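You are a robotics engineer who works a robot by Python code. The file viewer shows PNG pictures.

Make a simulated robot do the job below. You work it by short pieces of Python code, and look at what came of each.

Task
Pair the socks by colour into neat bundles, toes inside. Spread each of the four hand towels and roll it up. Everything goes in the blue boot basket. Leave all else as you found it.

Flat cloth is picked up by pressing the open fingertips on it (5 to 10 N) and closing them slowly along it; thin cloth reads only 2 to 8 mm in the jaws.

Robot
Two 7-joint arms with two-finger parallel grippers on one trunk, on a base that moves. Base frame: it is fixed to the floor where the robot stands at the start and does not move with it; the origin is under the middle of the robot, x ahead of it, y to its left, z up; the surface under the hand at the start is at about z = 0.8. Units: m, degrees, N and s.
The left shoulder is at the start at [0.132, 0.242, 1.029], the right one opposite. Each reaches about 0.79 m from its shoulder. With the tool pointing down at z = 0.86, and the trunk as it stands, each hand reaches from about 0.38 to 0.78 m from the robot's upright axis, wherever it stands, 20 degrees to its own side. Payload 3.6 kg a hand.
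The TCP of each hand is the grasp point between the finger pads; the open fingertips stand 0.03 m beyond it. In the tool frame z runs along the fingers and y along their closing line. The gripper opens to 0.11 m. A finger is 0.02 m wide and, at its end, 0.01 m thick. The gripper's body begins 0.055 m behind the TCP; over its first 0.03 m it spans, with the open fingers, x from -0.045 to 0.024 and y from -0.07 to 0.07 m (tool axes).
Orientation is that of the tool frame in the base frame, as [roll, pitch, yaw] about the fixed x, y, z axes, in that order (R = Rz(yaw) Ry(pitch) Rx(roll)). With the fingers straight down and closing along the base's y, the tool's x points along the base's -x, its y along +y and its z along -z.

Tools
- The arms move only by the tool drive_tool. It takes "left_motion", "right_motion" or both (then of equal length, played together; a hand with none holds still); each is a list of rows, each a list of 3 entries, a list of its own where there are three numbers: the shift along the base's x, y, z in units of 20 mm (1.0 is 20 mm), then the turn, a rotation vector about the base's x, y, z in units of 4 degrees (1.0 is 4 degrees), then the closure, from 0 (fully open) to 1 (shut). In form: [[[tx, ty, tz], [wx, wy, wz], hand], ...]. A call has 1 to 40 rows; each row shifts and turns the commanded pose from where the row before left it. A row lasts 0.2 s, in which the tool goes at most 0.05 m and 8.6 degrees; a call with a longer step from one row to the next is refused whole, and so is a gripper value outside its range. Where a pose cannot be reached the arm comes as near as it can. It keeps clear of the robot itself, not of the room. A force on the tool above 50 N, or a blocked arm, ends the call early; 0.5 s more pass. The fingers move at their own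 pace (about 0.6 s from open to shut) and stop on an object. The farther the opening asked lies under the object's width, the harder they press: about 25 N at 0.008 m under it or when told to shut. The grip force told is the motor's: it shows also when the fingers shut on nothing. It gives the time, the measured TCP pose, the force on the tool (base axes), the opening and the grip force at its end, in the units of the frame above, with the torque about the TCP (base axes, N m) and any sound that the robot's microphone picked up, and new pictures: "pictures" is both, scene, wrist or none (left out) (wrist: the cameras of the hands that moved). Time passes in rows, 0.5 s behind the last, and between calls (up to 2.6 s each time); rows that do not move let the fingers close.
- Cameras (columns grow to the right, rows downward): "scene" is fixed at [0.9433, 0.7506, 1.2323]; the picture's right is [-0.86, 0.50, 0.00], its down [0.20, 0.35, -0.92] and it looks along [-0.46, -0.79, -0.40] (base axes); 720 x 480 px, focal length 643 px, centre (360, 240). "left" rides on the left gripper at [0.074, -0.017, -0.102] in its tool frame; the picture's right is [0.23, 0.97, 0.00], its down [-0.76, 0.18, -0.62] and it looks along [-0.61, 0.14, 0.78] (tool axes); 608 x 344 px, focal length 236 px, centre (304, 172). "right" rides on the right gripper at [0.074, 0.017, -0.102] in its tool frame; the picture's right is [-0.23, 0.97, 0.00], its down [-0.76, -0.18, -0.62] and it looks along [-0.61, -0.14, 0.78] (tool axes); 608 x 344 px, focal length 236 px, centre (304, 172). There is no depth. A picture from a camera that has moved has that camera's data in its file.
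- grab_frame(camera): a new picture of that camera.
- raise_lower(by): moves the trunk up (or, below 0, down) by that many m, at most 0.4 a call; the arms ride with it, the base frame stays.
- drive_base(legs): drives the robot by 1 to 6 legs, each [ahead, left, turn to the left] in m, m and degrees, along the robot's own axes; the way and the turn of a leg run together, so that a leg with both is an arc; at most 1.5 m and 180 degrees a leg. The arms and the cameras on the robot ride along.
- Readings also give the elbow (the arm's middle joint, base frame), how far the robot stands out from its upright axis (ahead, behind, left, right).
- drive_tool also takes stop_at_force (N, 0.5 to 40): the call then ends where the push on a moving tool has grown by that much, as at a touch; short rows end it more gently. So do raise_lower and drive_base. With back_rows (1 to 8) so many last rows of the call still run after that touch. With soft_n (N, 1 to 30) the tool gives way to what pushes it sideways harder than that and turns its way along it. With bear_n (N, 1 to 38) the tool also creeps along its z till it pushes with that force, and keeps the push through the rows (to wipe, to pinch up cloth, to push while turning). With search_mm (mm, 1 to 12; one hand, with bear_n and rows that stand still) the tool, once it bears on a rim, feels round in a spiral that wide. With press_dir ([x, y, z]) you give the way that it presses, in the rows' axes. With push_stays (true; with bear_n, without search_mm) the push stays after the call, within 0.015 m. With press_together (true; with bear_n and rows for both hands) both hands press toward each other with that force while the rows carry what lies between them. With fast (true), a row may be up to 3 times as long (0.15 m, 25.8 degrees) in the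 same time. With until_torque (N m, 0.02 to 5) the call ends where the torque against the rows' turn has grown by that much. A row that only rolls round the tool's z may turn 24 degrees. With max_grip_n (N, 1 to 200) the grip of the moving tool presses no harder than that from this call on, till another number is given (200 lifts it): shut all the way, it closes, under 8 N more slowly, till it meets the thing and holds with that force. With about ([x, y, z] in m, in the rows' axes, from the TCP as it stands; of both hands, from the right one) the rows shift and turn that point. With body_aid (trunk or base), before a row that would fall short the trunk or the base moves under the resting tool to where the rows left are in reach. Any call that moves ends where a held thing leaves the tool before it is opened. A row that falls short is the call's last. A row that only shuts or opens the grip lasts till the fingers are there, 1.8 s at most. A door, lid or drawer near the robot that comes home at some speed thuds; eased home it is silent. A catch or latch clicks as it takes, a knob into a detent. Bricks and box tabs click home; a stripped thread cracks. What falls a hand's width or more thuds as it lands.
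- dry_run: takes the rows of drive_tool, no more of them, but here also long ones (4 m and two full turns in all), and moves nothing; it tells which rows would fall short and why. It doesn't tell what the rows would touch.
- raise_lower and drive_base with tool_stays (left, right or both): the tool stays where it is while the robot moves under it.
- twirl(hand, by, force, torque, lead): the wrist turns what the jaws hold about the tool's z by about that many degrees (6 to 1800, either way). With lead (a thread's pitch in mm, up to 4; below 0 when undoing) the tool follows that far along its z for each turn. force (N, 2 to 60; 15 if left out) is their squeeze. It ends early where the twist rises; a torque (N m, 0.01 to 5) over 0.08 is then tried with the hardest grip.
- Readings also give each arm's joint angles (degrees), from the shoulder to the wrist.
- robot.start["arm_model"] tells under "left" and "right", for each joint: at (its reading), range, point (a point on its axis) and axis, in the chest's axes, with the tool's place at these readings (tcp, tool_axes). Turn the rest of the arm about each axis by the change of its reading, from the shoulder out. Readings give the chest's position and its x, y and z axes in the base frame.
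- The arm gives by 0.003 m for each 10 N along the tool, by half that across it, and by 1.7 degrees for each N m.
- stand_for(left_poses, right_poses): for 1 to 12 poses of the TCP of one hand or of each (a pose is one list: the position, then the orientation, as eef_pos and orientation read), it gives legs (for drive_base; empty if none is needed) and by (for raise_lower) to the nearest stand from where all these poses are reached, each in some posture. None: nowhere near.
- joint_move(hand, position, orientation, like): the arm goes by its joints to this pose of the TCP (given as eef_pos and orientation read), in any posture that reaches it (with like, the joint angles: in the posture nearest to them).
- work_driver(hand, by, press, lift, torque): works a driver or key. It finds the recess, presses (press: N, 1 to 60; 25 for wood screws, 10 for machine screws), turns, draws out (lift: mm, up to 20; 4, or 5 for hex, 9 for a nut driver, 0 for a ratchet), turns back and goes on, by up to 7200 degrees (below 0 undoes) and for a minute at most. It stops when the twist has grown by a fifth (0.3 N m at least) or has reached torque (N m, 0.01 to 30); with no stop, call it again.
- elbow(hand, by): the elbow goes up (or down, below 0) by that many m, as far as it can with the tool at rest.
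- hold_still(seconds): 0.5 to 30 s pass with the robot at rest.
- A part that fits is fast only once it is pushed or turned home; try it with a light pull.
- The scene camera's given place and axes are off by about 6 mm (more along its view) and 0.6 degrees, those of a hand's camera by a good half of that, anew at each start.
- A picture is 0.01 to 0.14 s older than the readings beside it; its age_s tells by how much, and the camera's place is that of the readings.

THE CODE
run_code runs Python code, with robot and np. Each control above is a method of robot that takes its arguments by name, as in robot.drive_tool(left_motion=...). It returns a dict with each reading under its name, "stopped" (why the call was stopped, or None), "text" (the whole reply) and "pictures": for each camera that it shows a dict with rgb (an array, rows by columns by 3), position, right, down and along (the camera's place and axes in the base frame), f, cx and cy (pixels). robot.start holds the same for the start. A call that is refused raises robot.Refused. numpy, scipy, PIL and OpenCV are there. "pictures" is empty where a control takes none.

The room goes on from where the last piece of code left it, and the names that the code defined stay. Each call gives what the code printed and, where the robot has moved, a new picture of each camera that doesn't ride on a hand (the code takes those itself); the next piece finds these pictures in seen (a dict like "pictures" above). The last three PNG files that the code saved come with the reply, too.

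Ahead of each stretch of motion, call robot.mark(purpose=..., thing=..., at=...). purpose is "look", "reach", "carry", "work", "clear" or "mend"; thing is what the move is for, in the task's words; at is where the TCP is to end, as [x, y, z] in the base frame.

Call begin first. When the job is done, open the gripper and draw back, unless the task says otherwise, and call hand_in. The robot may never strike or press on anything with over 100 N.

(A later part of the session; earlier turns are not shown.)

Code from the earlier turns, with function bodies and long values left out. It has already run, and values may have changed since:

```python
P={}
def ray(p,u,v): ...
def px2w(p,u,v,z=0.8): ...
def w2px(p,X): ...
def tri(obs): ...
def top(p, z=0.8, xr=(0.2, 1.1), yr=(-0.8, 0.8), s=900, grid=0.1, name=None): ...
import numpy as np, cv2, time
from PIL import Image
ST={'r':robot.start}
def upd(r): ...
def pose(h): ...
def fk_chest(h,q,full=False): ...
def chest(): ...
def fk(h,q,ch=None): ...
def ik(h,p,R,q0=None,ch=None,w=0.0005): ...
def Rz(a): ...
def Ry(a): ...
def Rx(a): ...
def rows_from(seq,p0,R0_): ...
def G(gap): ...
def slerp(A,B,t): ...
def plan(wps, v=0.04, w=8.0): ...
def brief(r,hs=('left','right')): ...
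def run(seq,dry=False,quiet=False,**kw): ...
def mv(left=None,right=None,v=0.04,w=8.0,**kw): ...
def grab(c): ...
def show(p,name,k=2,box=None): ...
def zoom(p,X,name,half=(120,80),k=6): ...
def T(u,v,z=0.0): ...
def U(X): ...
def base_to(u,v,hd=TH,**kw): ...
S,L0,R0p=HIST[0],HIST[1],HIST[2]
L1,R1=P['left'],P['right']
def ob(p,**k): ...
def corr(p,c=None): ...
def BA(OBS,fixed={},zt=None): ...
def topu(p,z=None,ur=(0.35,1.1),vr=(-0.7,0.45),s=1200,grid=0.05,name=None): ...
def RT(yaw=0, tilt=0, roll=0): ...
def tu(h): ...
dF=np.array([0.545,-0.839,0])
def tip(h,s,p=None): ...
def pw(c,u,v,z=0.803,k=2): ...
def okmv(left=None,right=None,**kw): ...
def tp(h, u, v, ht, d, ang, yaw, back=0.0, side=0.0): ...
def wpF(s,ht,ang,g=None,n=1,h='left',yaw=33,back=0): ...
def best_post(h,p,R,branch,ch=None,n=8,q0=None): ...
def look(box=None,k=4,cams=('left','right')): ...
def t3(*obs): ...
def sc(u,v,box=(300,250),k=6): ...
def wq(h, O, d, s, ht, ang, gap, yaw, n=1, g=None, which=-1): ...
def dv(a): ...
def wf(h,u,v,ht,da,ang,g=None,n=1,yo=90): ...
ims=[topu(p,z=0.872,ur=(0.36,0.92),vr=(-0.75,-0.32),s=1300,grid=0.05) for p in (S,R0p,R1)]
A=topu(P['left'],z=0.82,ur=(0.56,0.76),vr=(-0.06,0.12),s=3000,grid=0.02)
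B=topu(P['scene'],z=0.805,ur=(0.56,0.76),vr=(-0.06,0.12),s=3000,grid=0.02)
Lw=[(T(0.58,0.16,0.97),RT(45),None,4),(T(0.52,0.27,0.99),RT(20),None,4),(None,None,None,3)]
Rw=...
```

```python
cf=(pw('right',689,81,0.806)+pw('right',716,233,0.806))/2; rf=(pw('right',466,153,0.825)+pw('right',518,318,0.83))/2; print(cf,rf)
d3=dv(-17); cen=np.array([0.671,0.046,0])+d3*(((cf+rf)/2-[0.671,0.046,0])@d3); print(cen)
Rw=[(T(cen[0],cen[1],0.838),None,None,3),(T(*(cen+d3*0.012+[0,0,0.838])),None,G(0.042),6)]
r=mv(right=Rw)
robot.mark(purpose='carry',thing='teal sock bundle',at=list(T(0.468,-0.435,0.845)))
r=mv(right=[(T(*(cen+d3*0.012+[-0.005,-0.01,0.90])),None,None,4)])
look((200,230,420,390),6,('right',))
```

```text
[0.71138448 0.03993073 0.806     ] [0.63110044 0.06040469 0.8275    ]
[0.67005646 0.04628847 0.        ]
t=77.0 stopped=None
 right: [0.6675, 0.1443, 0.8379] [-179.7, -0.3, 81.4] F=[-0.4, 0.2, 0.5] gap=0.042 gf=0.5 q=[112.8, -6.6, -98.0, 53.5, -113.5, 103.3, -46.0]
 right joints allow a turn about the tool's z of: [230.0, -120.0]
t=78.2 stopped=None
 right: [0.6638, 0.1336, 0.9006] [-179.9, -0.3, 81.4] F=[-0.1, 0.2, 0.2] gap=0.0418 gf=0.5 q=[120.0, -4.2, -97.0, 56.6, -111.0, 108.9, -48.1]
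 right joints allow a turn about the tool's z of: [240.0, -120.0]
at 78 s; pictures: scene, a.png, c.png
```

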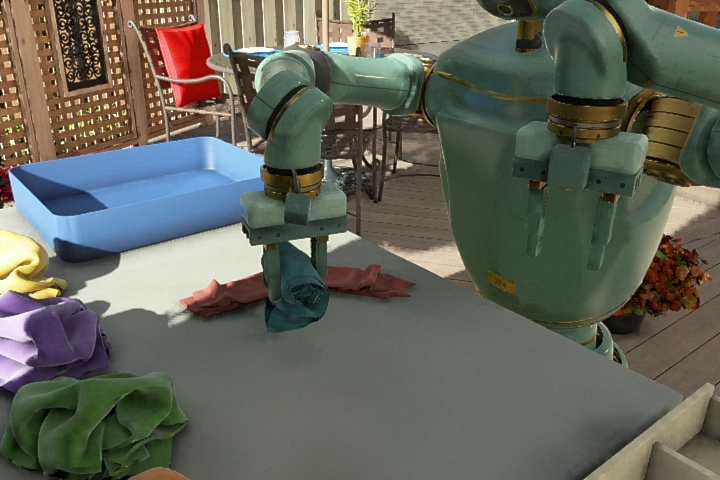

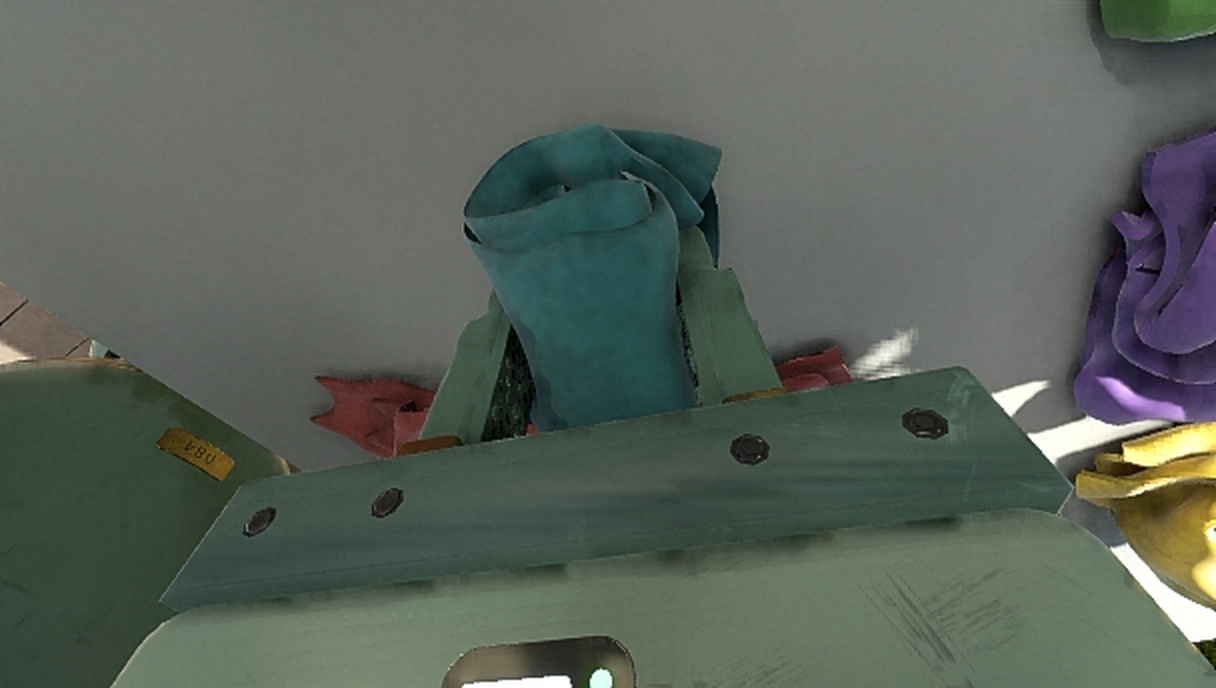

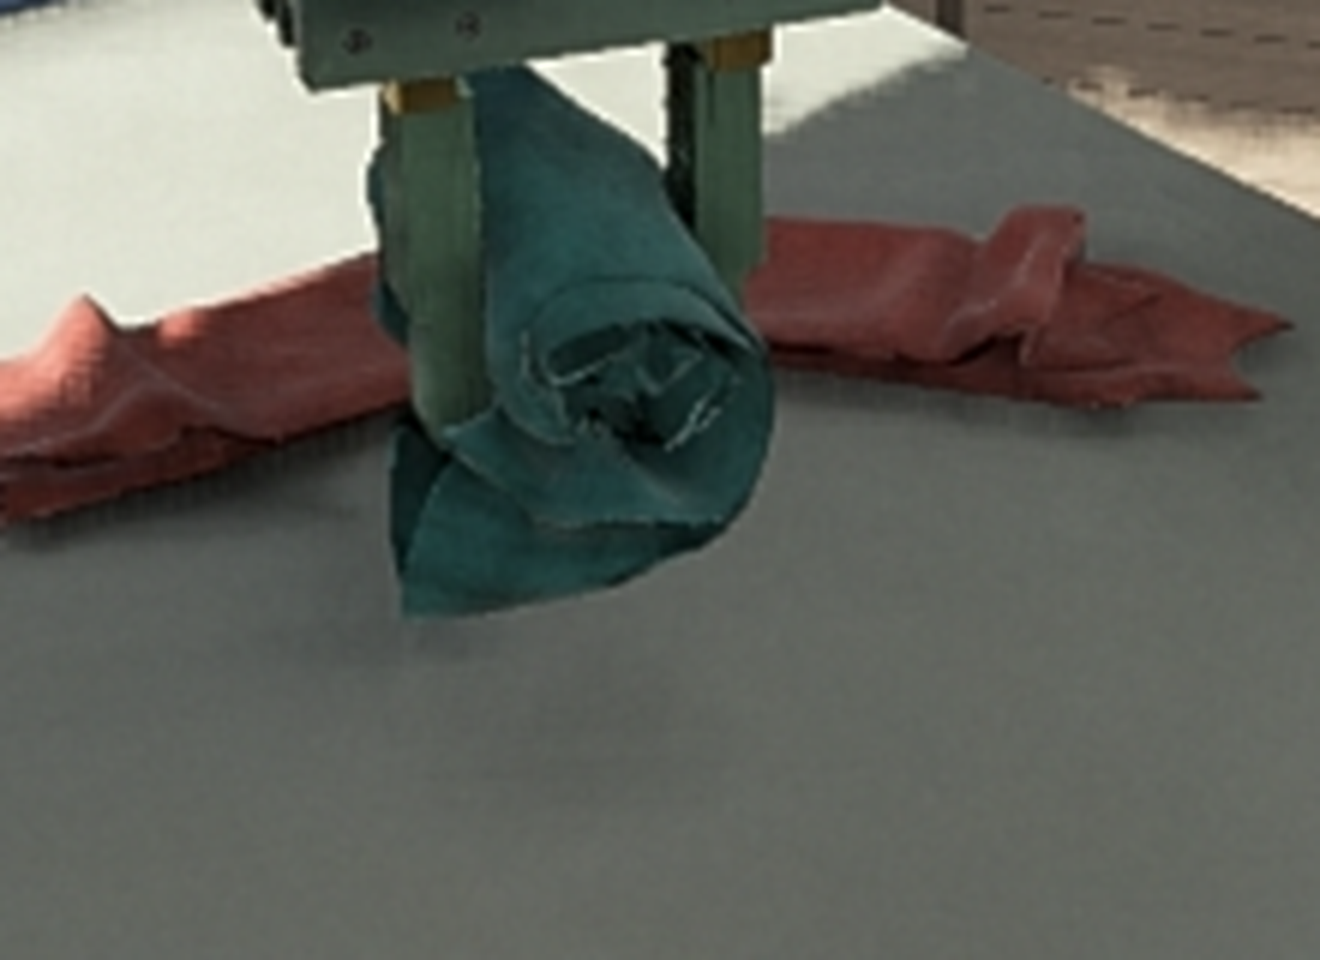

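```python
Rw=[(T(0.64,-0.06,0.955),RT(-120),None,4),(T(0.50,-0.38,0.965),RT(-170),None,9),(T(0.470,-0.436,0.94),RT(-180),None,3),(T(0.468,-0.436,0.885),RT(-180),None,3)]
r=okmv(right=Rw)
look((150,110,370,260),6,('right',))
```

```text
DRY 19 every row is in reach
t=82.8 stopped=None
 right: [0.5268, -0.362, 0.885] [-179.6, 0.3, 8.6] F=[-0.2, 0.0, 0.0] gap=0.0416 gf=0.3 q=[129.4, 93.2, -100.7, 125.6, -127.1, 123.0, -10.0]
 right joints allow a turn about the tool's z of: [180.0, -160.0]
at 83 s; pictures: scene, a.png, c.png
```

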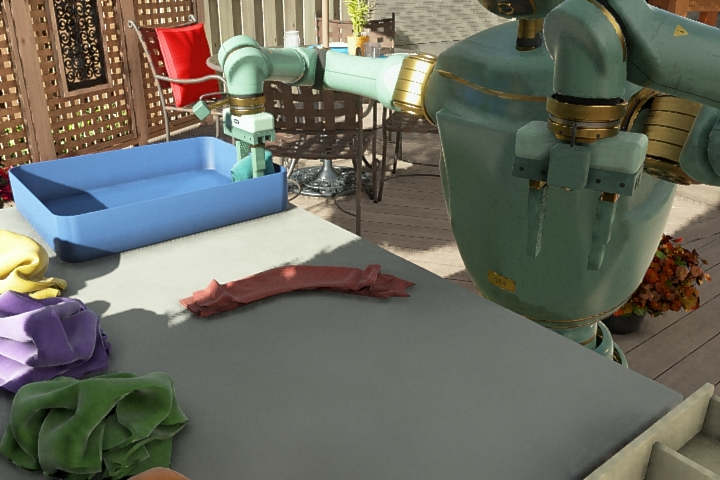

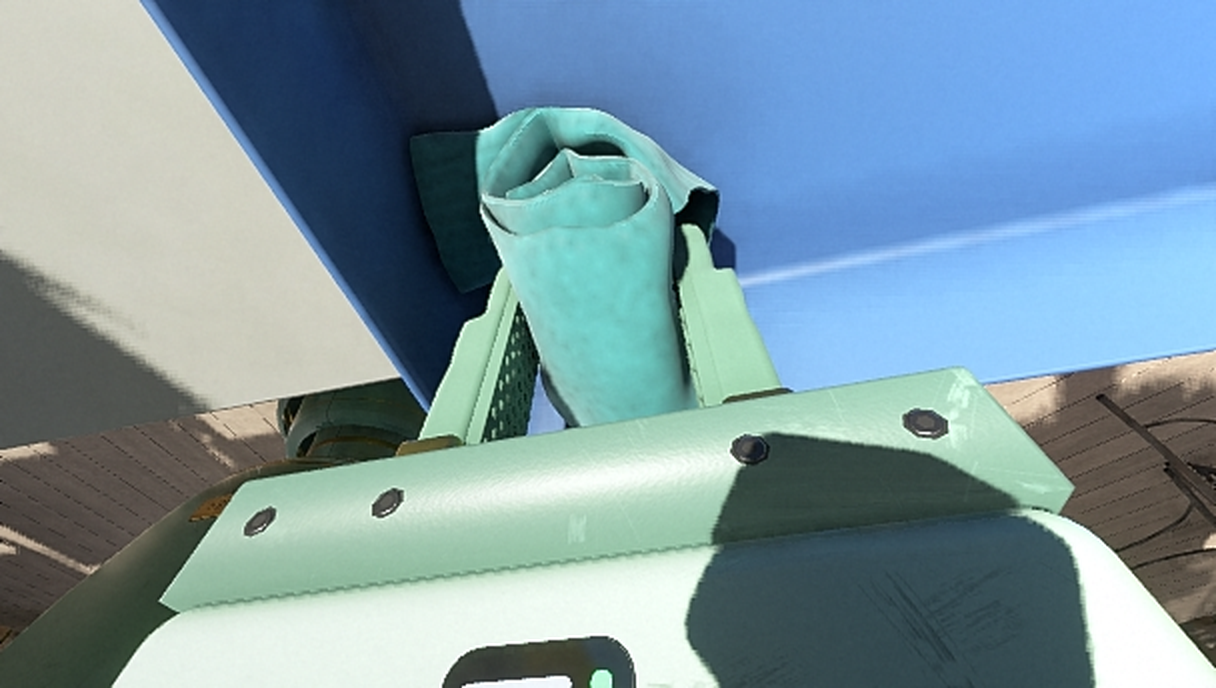

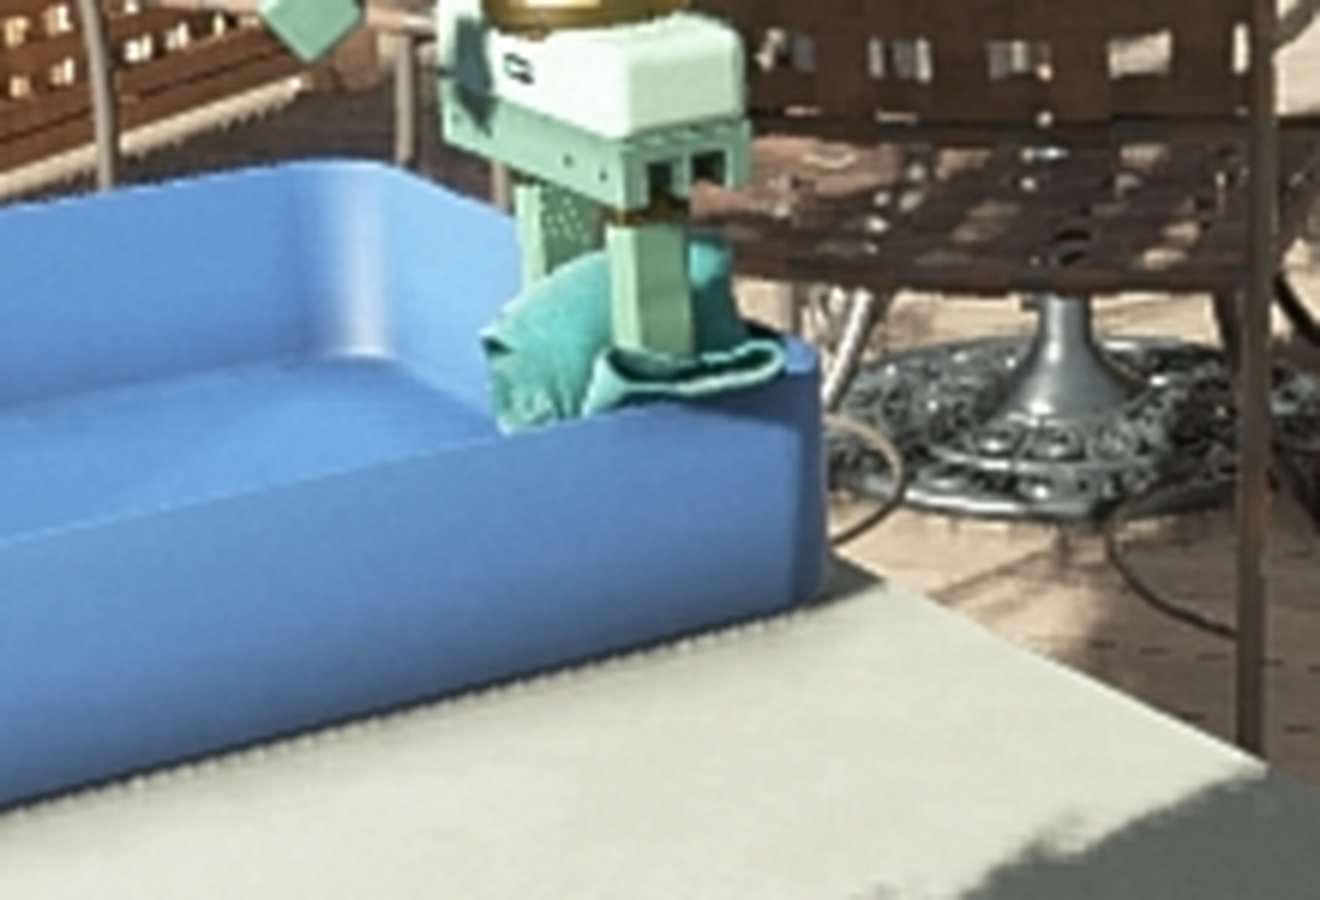

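```python
robot.mark(purpose='mend',thing='teal sock bundle',at=list(T(0.475,-0.56,0.935)))
Rw=[(T(0.475,-0.47,0.915),None,None,2),(T(0.478,-0.56,0.94),None,None,4)]
r=okmv(right=Rw)
look((130,90,350,240),6,('right',))
```

```text
DRY 6 every row is in reach
t=85.5 stopped=None
 right: [0.5567, -0.4804, 0.9397] [-179.8, 0.2, 8.6] F=[-0.2, 0.0, 0.2] gap=0.0416 gf=0.0 q=[126.5, 94.0, -88.3, 101.5, -142.2, 141.8, -47.6]
 right joints allow a turn about the tool's z of: [220.0, -120.0]
at 86 s; pictures: scene, a.png, c.png
```

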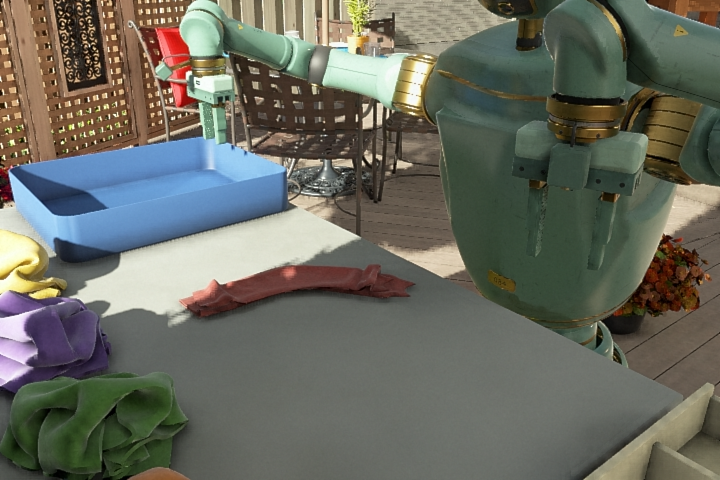

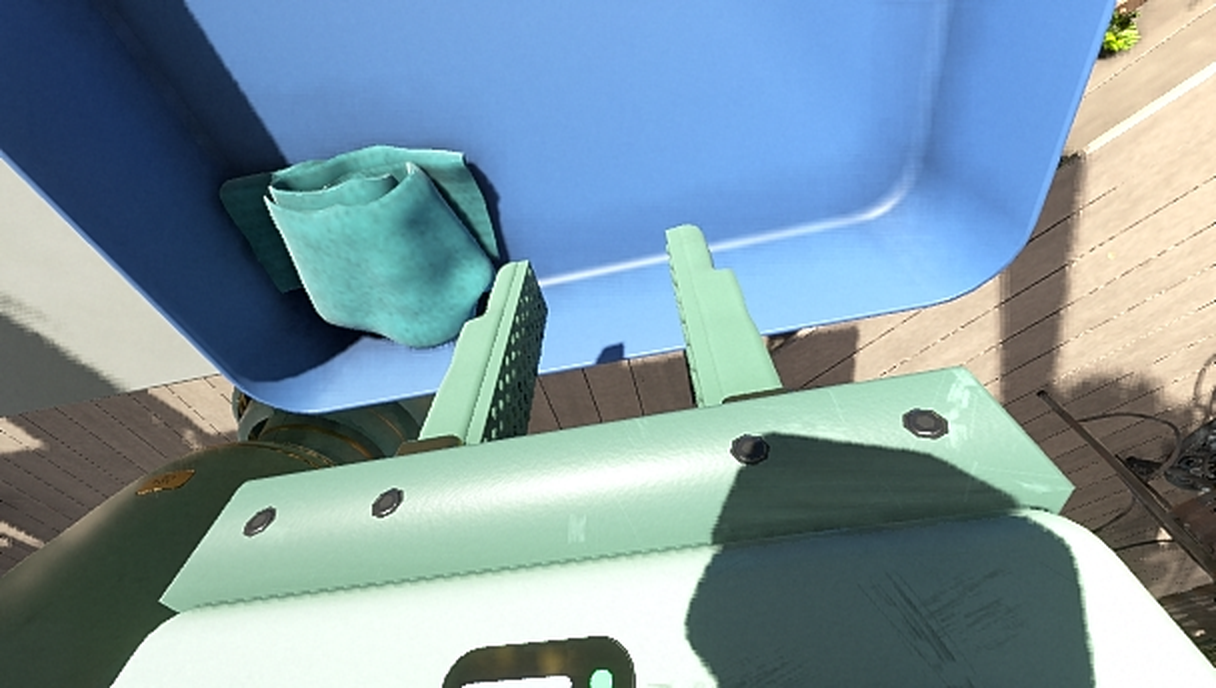

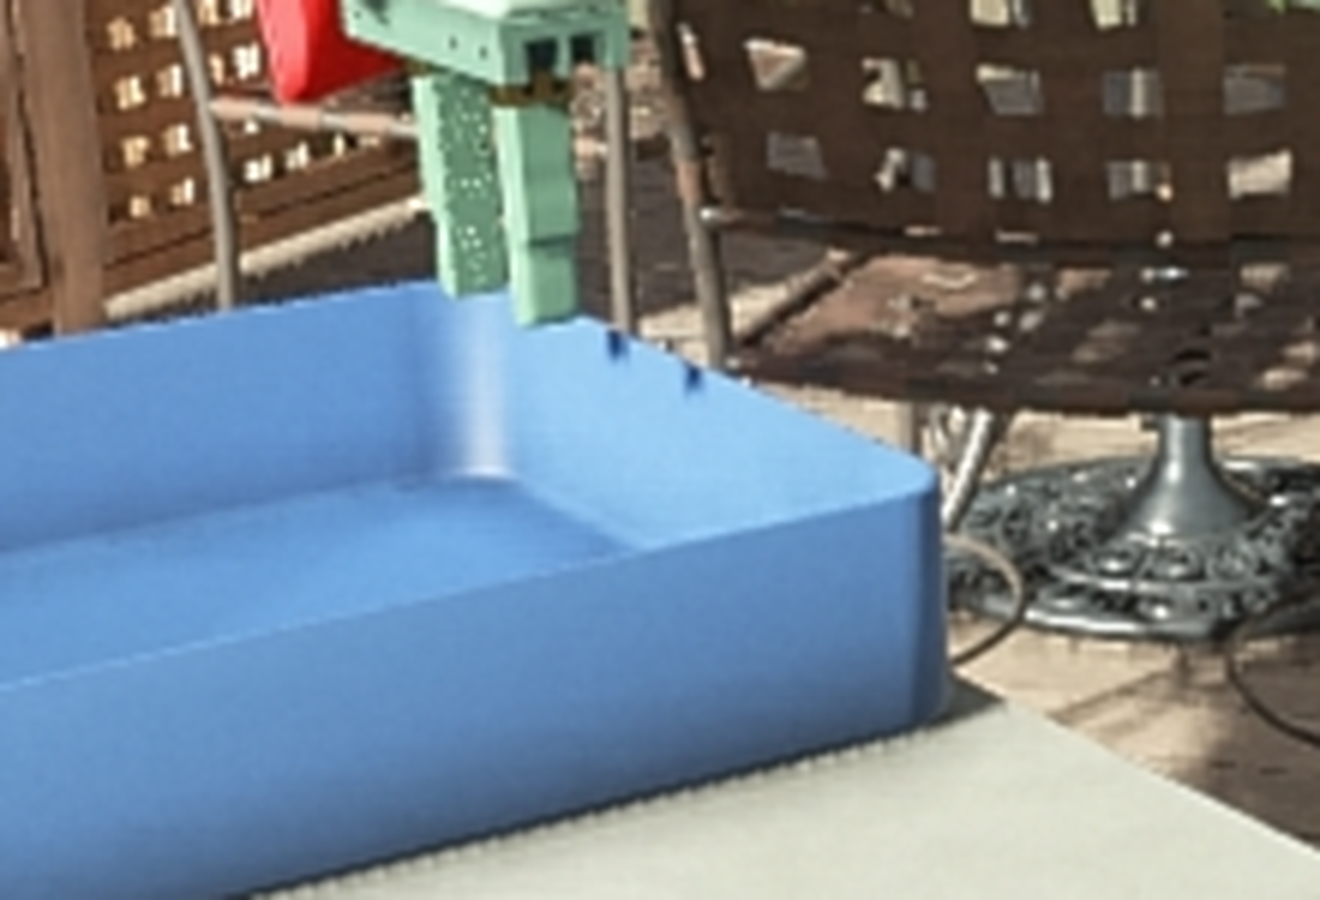

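```python
for nm,(u,v,z) in dict(rc1=(222,188,0.81),rc2=(283,292,0.81),fc1=(464,153,0.812),fc2=(500,262,0.812),r1=(265,200,0.83),r2=(322,322,0.835),f1=(412,165,0.83),f2=(492,285,0.835),bot=(375,147,0.81),top=(420,347,0.85)).items(): print(nm,pw('right',u,v,z).round(3))
topu(P['right'],z=0.825,ur=(0.38,0.56),vr=(-0.56,-0.36),s=4000,grid=0.02,name='a.png');
```

```text
rc1 [ 0.511 -0.374  0.81 ]
rc2 [ 0.452 -0.364  0.81 ]
fc1 [ 0.499 -0.496  0.812]
fc2 [ 0.443 -0.491  0.812]
r1 [ 0.505 -0.407  0.83 ]
r2 [ 0.442 -0.396  0.835]
f1 [ 0.504 -0.479  0.83 ]
f2 [ 0.443 -0.492  0.835]
bot [ 0.511 -0.456  0.81 ]
top [ 0.424 -0.448  0.85 ]
at 86 s; pictures: a.png
```

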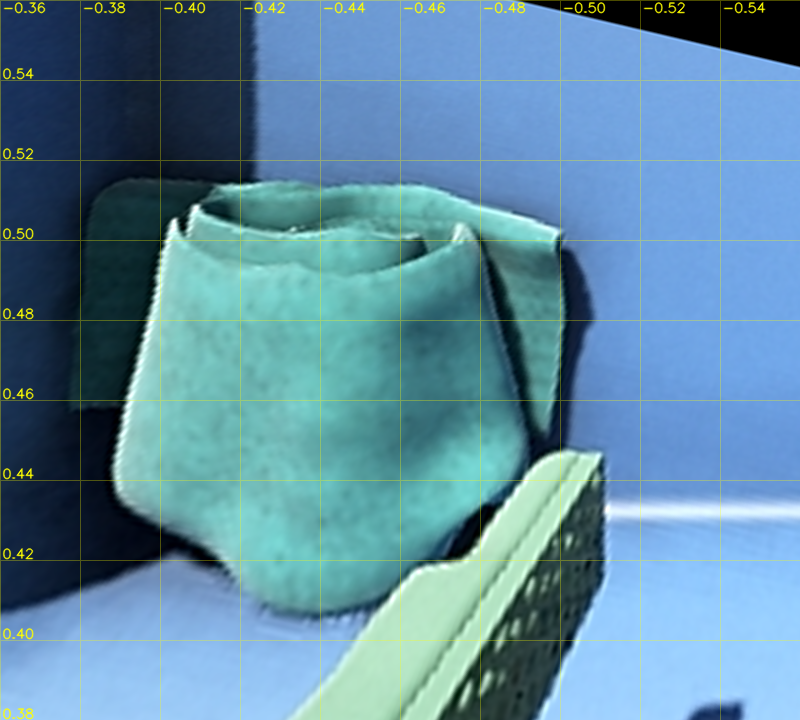

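```python
def intool(c,u,v,xpl=0.01):
    p=corr(P[c]); pp,R=P[c]['poses'][c]; o=R.inv().apply(p['position']-pp); d=R.inv().apply(ray(p,u/2,v/2)); return (o+d*(xpl-o[0])/d[0]).round(4)
for q in [(668,230),(697,226),(712,268),(733,268),(781,388),(700,405),(528,262),(503,264),(488,312),(465,322),(422,436),(483,440)]: print(q,intool('right',*q))
print(ST['r']['right_finger_gap'])
for q in [(200,155),(243,385),(20,180),(700,342),(1027,250),(1100,40)]: print(q,pw('right',*q,0.872).round(3))
```

```text
(668, 230) [0.01   0.021  0.0288]
(697, 226) [0.01   0.029  0.0274]
(712, 268) [0.01   0.0291 0.0036]
(733, 268) [0.01   0.0337 0.0018]
(781, 388) [ 0.01    0.0334 -0.0388]
(700, 405) [ 0.01    0.0197 -0.0397]
(528, 262) [ 0.01   -0.0207  0.0276]
(503, 264) [ 0.01   -0.0289  0.0298]
(488, 312) [ 0.01   -0.0282  0.0041]
(465, 322) [ 0.01   -0.034   0.0015]
(422, 436) [ 0.01   -0.0332 -0.0362]
(483, 440) [ 0.01   -0.0198 -0.0398]
0.0416
(200, 155) [ 0.533 -0.43   0.872]
(243, 385) [ 0.437 -0.37   0.872]
(20, 180) [ 0.54  -0.363  0.872]
(700, 342) [ 0.414 -0.586  0.872]
(1027, 250) [ 0.43  -0.712  0.872]
(1100, 40) [ 0.5   -0.712  0.872]
at 86 s; pictures: none, as the robot has not moved
```

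```python
robot.mark(purpose='mend',thing='teal sock bundle',at=list(T(0.473,-0.445,0.855)))
Rw=[(T(0.473,-0.455,0.915),None,G(0.092),4),(T(0.473,-0.444,0.895),None,None,1),(T(0.473,-0.444,0.856),None,None,3),(T(0.473,-0.454,0.853),None,G(0.068),2),(T(0.473,-0.464,0.848),None,G(0.018),5)]
r=okmv(right=Rw)
P['right']=grab('right'); show(P['right'],'b.png')
r=okmv(right=[(T(0.476,-0.49,0.885),None,None,3),(T(0.478,-0.535,0.925),None,None,3)])
look((130,90,350,240),6,('right',))
```

```text
DRY 15 every row is in reach
t=89.0 stopped=None
 right: [0.5377, -0.3886, 0.8496] [-179.8, 0.5, 8.5] F=[-0.5, 0.7, 4.3] gap=0.0197 gf=4.7 q=[117.7, 94.9, -95.6, 121.4, -126.5, 114.7, -11.6]
 right joints allow a turn about the tool's z of: [180.0, -160.0]
DRY 6 every row is in reach
t=90.5 stopped=None
 right: [0.553, -0.457, 0.9233] [-179.7, 0.4, 8.7] F=[0.1, -0.1, 0.0] gap=0.0189 gf=3.4 q=[118.1, 94.7, -82.3, 106.9, -136.5, 136.1, -38.7]
 right joints allow a turn about the tool's z of: [210.0, -130.0]
at 91 s; pictures: scene, b.png, a.png, c.png
```

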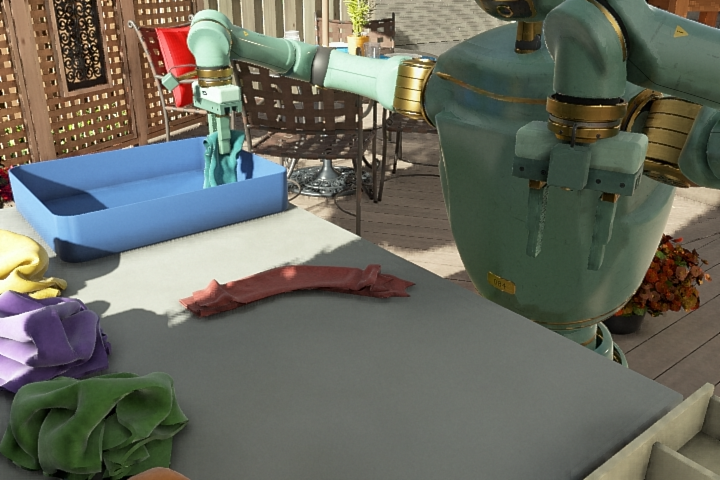

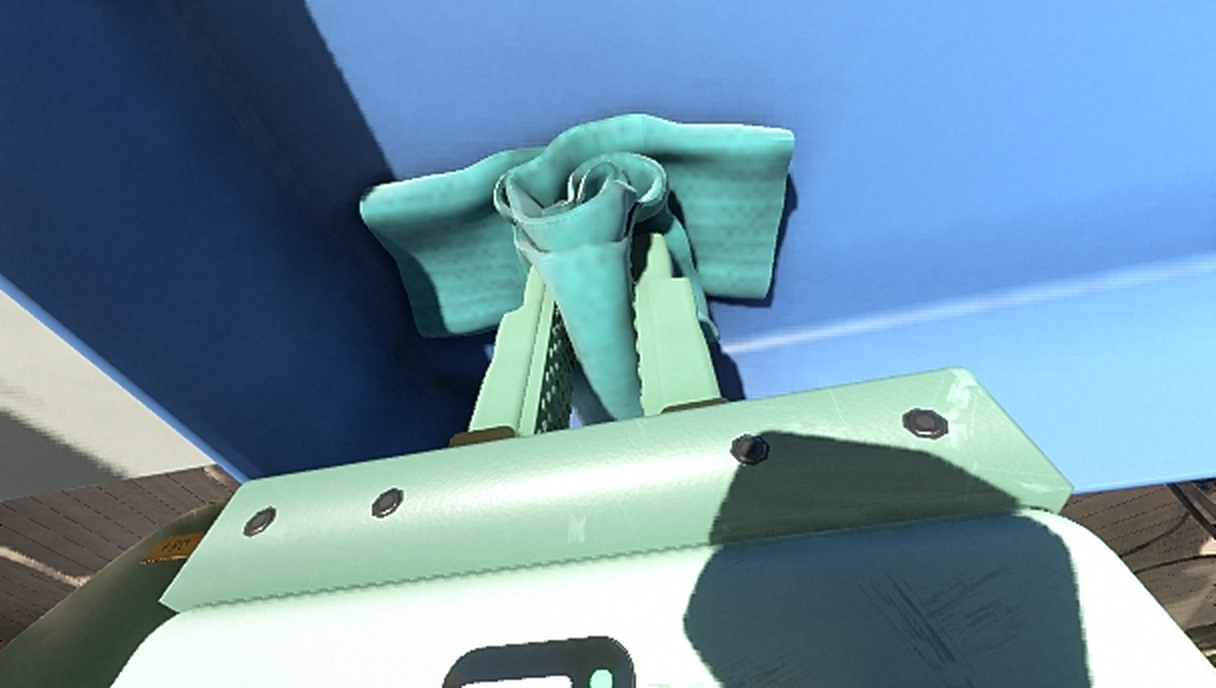

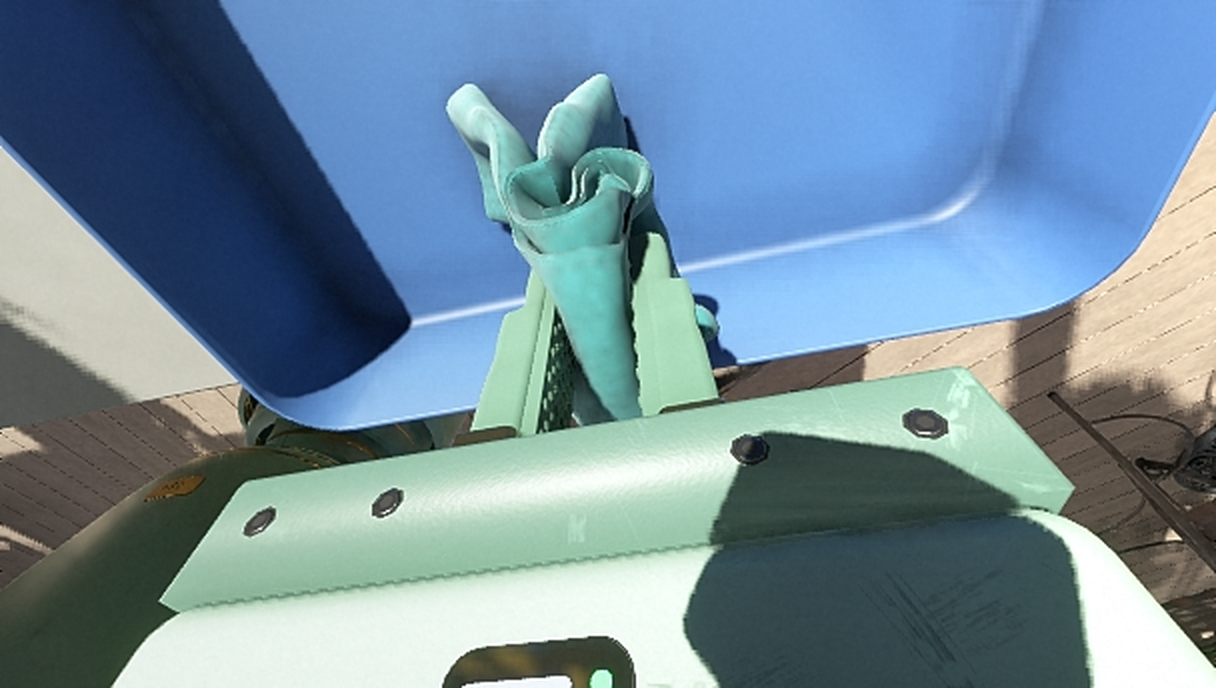

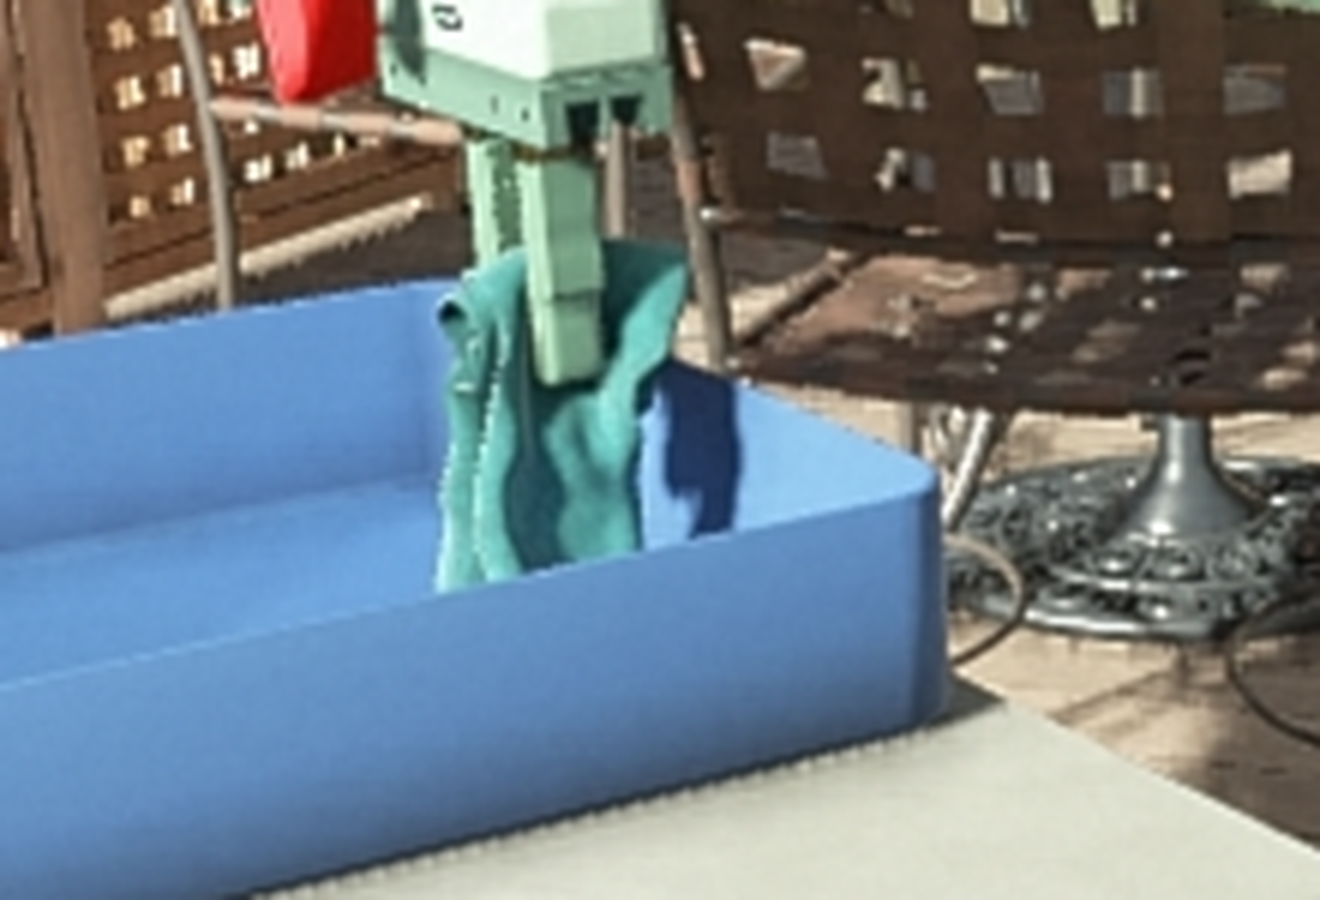

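```python
def wb(u,v,ht,ang,g=None,n=1): return (*tp('right',u,v,ht+0.005,dv(-90),ang,-180),g,n)
Rw=[wb(0.480,-0.545,0.106,6,n=2),wb(0.480,-0.535,0.090,8,n=2),wb(0.480,-0.505,0.072,8,n=2),wb(0.480,-0.465,0.055,8,n=2),wb(0.480,-0.425,0.040,8,n=2)]
r=okmv(right=Rw)
look((130,90,350,240),6,('right',))
```

```text
DRY 10 every row is in reach
t=93.5 stopped=None
 right: [0.5385, -0.3526, 0.8791] [-172.3, -0.1, 8.4] F=[-0.2, 0.0, 0.1] gap=0.0189 gf=3.1 q=[114.3, 92.8, -86.9, 121.6, -117.0, 114.8, -8.5]
 right joints allow a turn about the tool's z of: [180.0, -160.0]
at 94 s; pictures: scene, a.png, c.png
```

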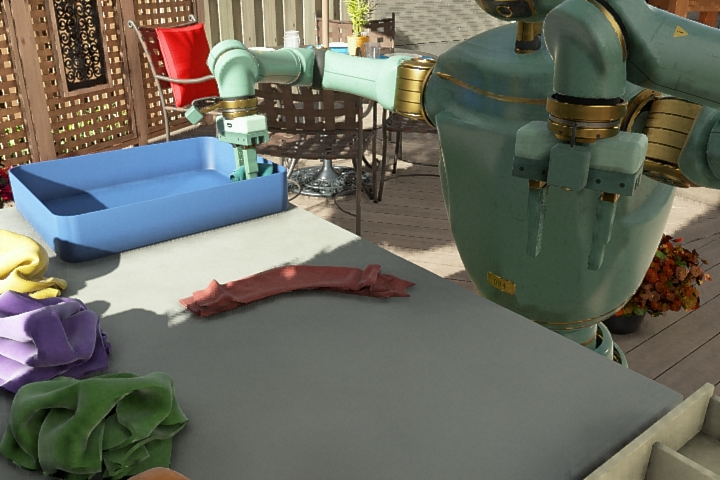

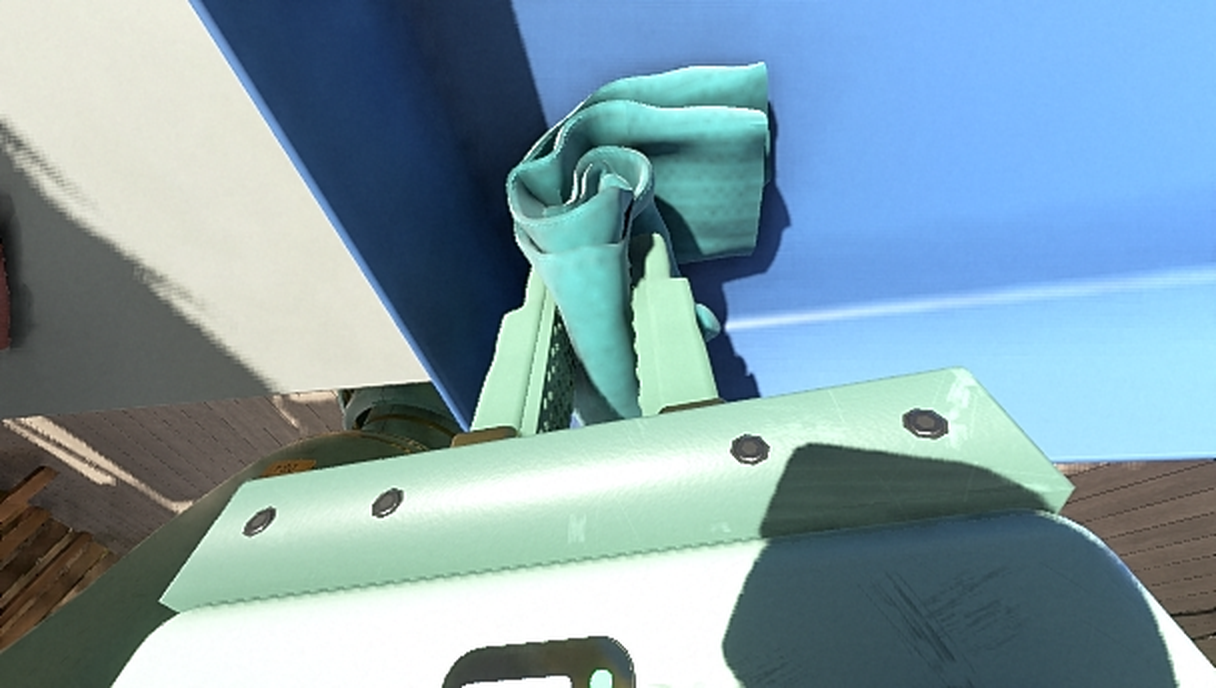

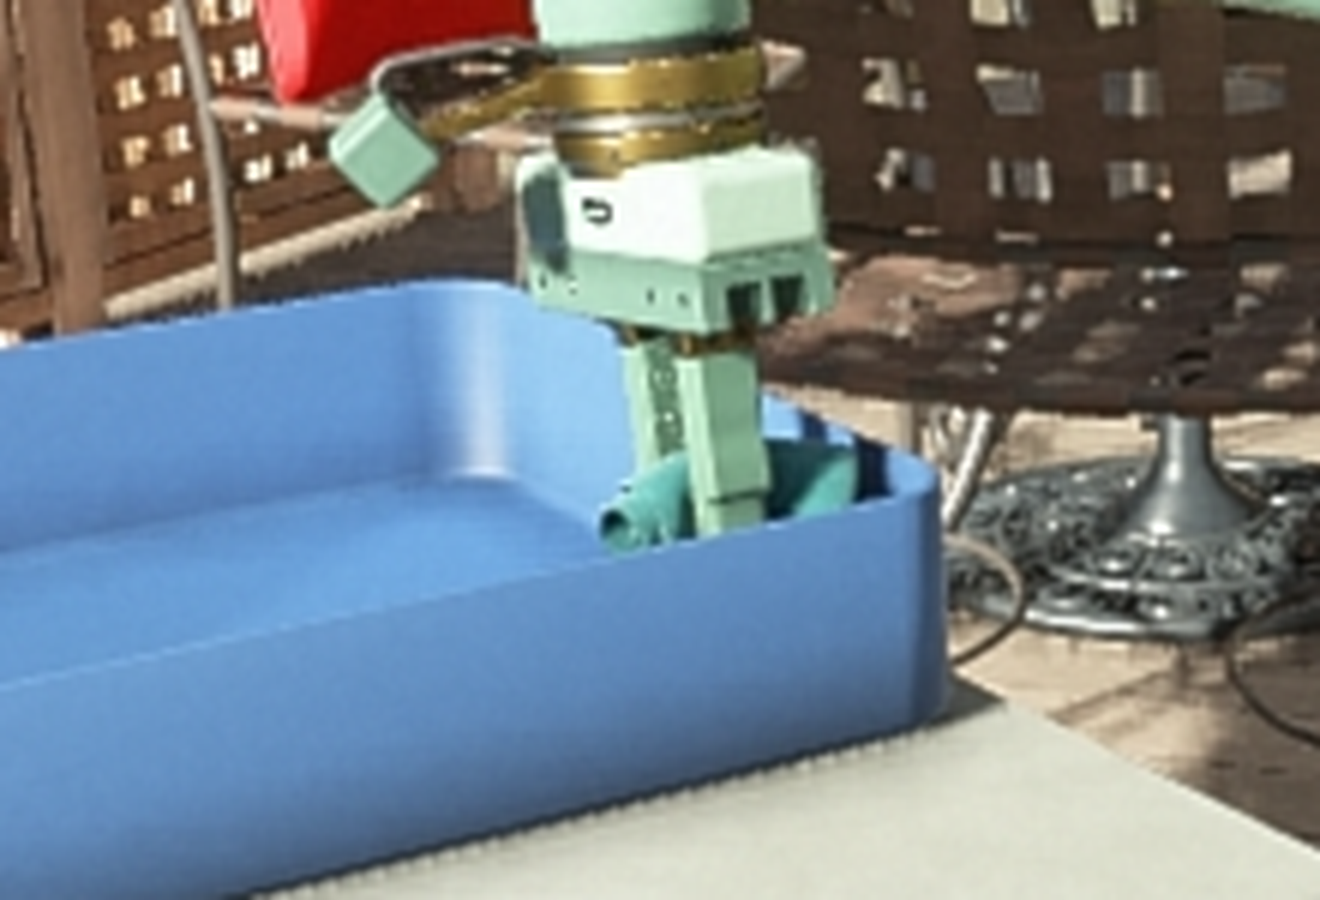

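```python
print(pw('right',766,62,0.81),pw('right',768,113,0.818),pw('right',752,252,0.818))
Rw=[wb(0.483,-0.432,0.038,22,n=2),wb(0.485,-0.444,0.030,38,n=2),wb(0.485,-0.448,0.024,42,n=1),wb(0.485,-0.460,0.028,38,G(0.042),n=3),wb(0.485,-0.482,0.055,32,G(0.05),n=2),wb(0.487,-0.485,0.09,18,G(0.05),n=2),wb(0.49,-0.45,0.12,0,G(0.05),n=3)]
r=okmv(right=Rw)
look((130,90,350,240),6,('right',))
```

```text
[ 0.5189033  -0.47808929  0.81      ] [ 0.50708443 -0.47737415  0.818     ] [ 0.46198997 -0.47077125  0.818     ]
DRY 15 every row is in reach
t=97.0 stopped=None
 right: [0.552, -0.3721, 0.9599] [179.8, -0.2, 8.5] F=[-0.4, 0.2, 0.2] gap=0.0504 gf=0.2 q=[115.5, 86.6, -73.0, 115.8, -136.3, 144.6, -26.3]
 right joints allow a turn about the tool's z of: [200.0, -140.0]
at 97 s; pictures: scene, a.png, c.png
```

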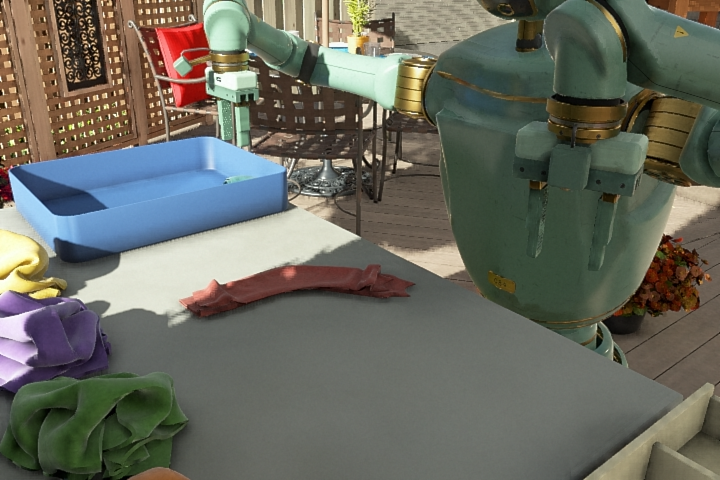

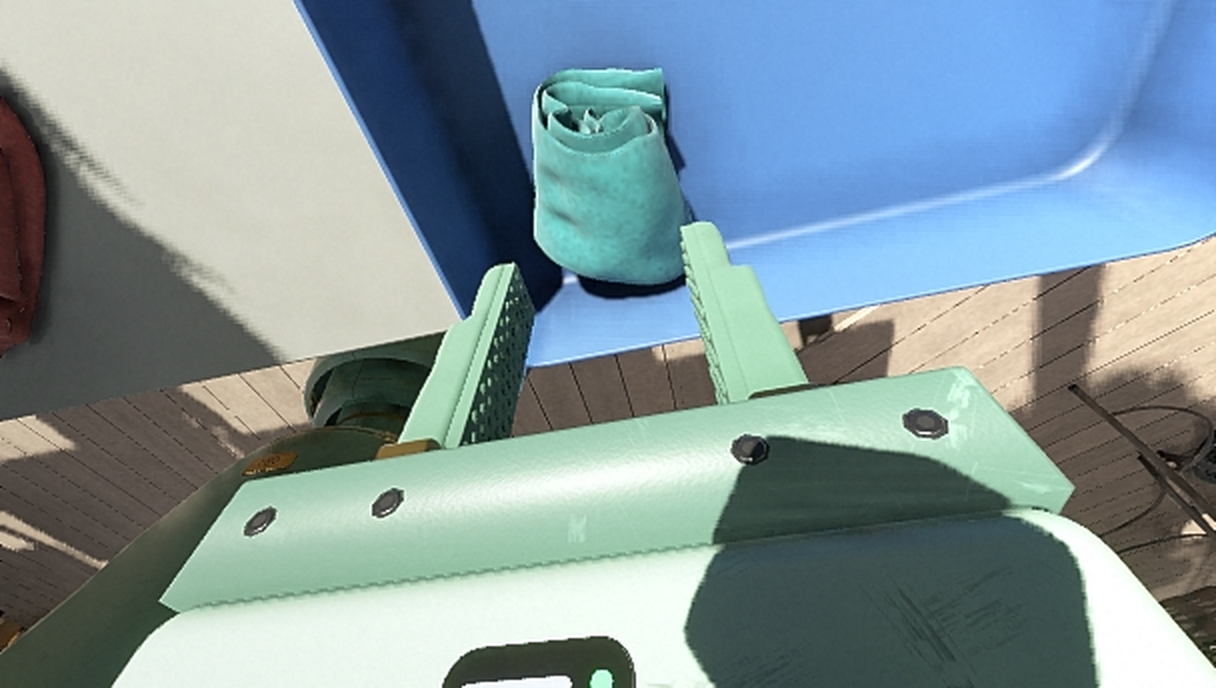

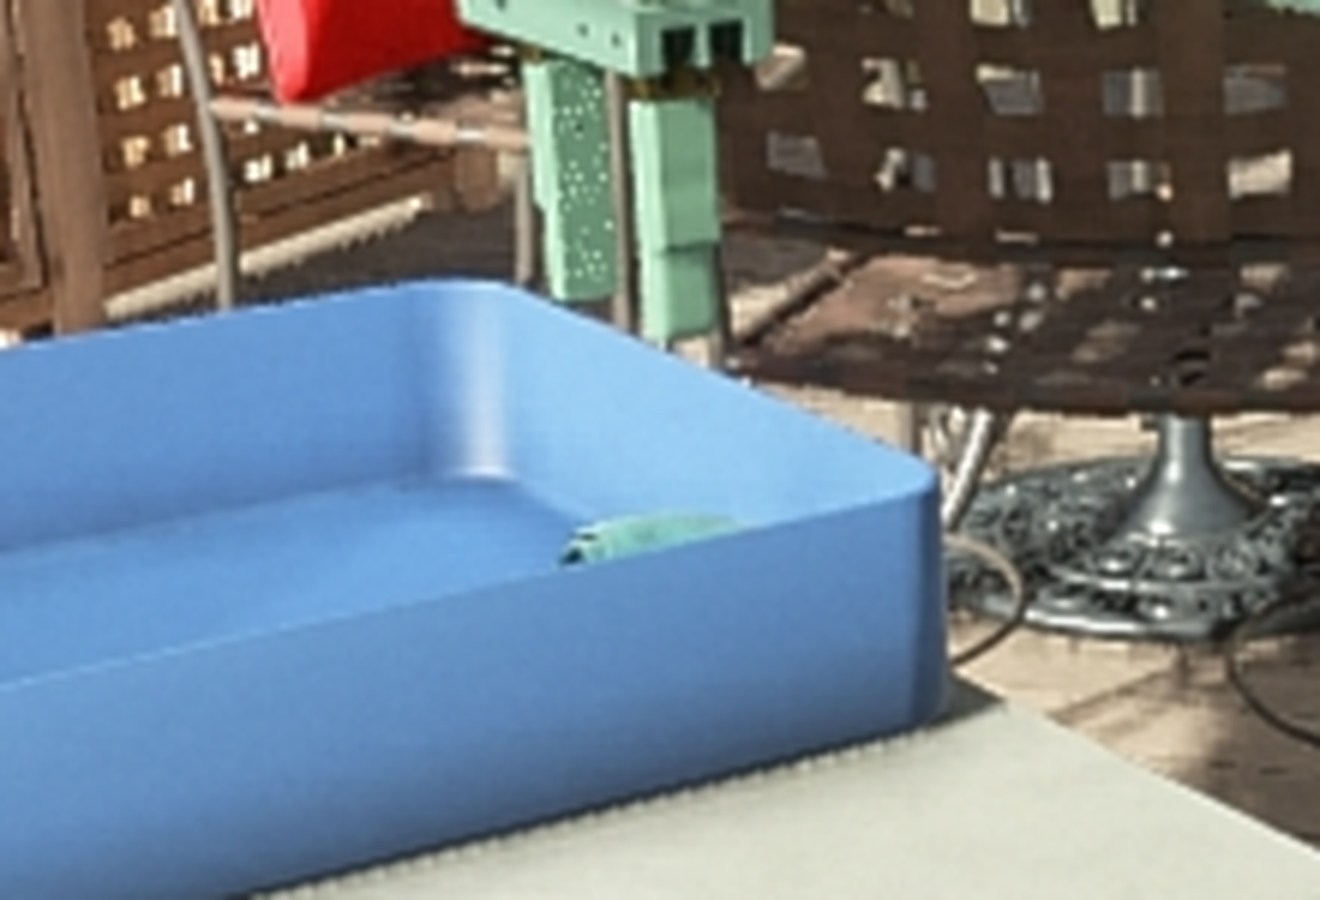

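```python
toeC=np.array([0.466,0.012,0]); q=toeC+dF*0.046
robot.mark(purpose='reach',thing='red socks',at=list(T(q[0],q[1],0.836)))
Rw=[(T(0.50,-0.30,0.96),RT(-168),None,4),(T(q[0]+0.005,q[1]-0.04,0.90),RT(-149),G(0.056),6),(T(q[0],q[1],0.875),RT(-147),None,2)]
r=okmv(right=Rw)
look((280,220,500,350),6,('right',))
topu(P['right'],z=0.81,ur=(0.42,0.64),vr=(-0.18,0.06),s=4000,grid=0.02,name='b.png');
```

```text
DRY 13 every row is in reach
t=100.1 stopped=None
 right: [0.4892, 0.0476, 0.8751] [-179.9, 0.5, 41.8] F=[-0.1, 0.1, -0.3] gap=0.0565 gf=0.1 q=[102.3, 14.7, -76.6, 115.5, -136.9, 129.9, 19.7]
 right joints allow a turn about the tool's z of: [170.0, -210.0]
at 100 s; pictures: scene, a.png, c.png, b.png
```

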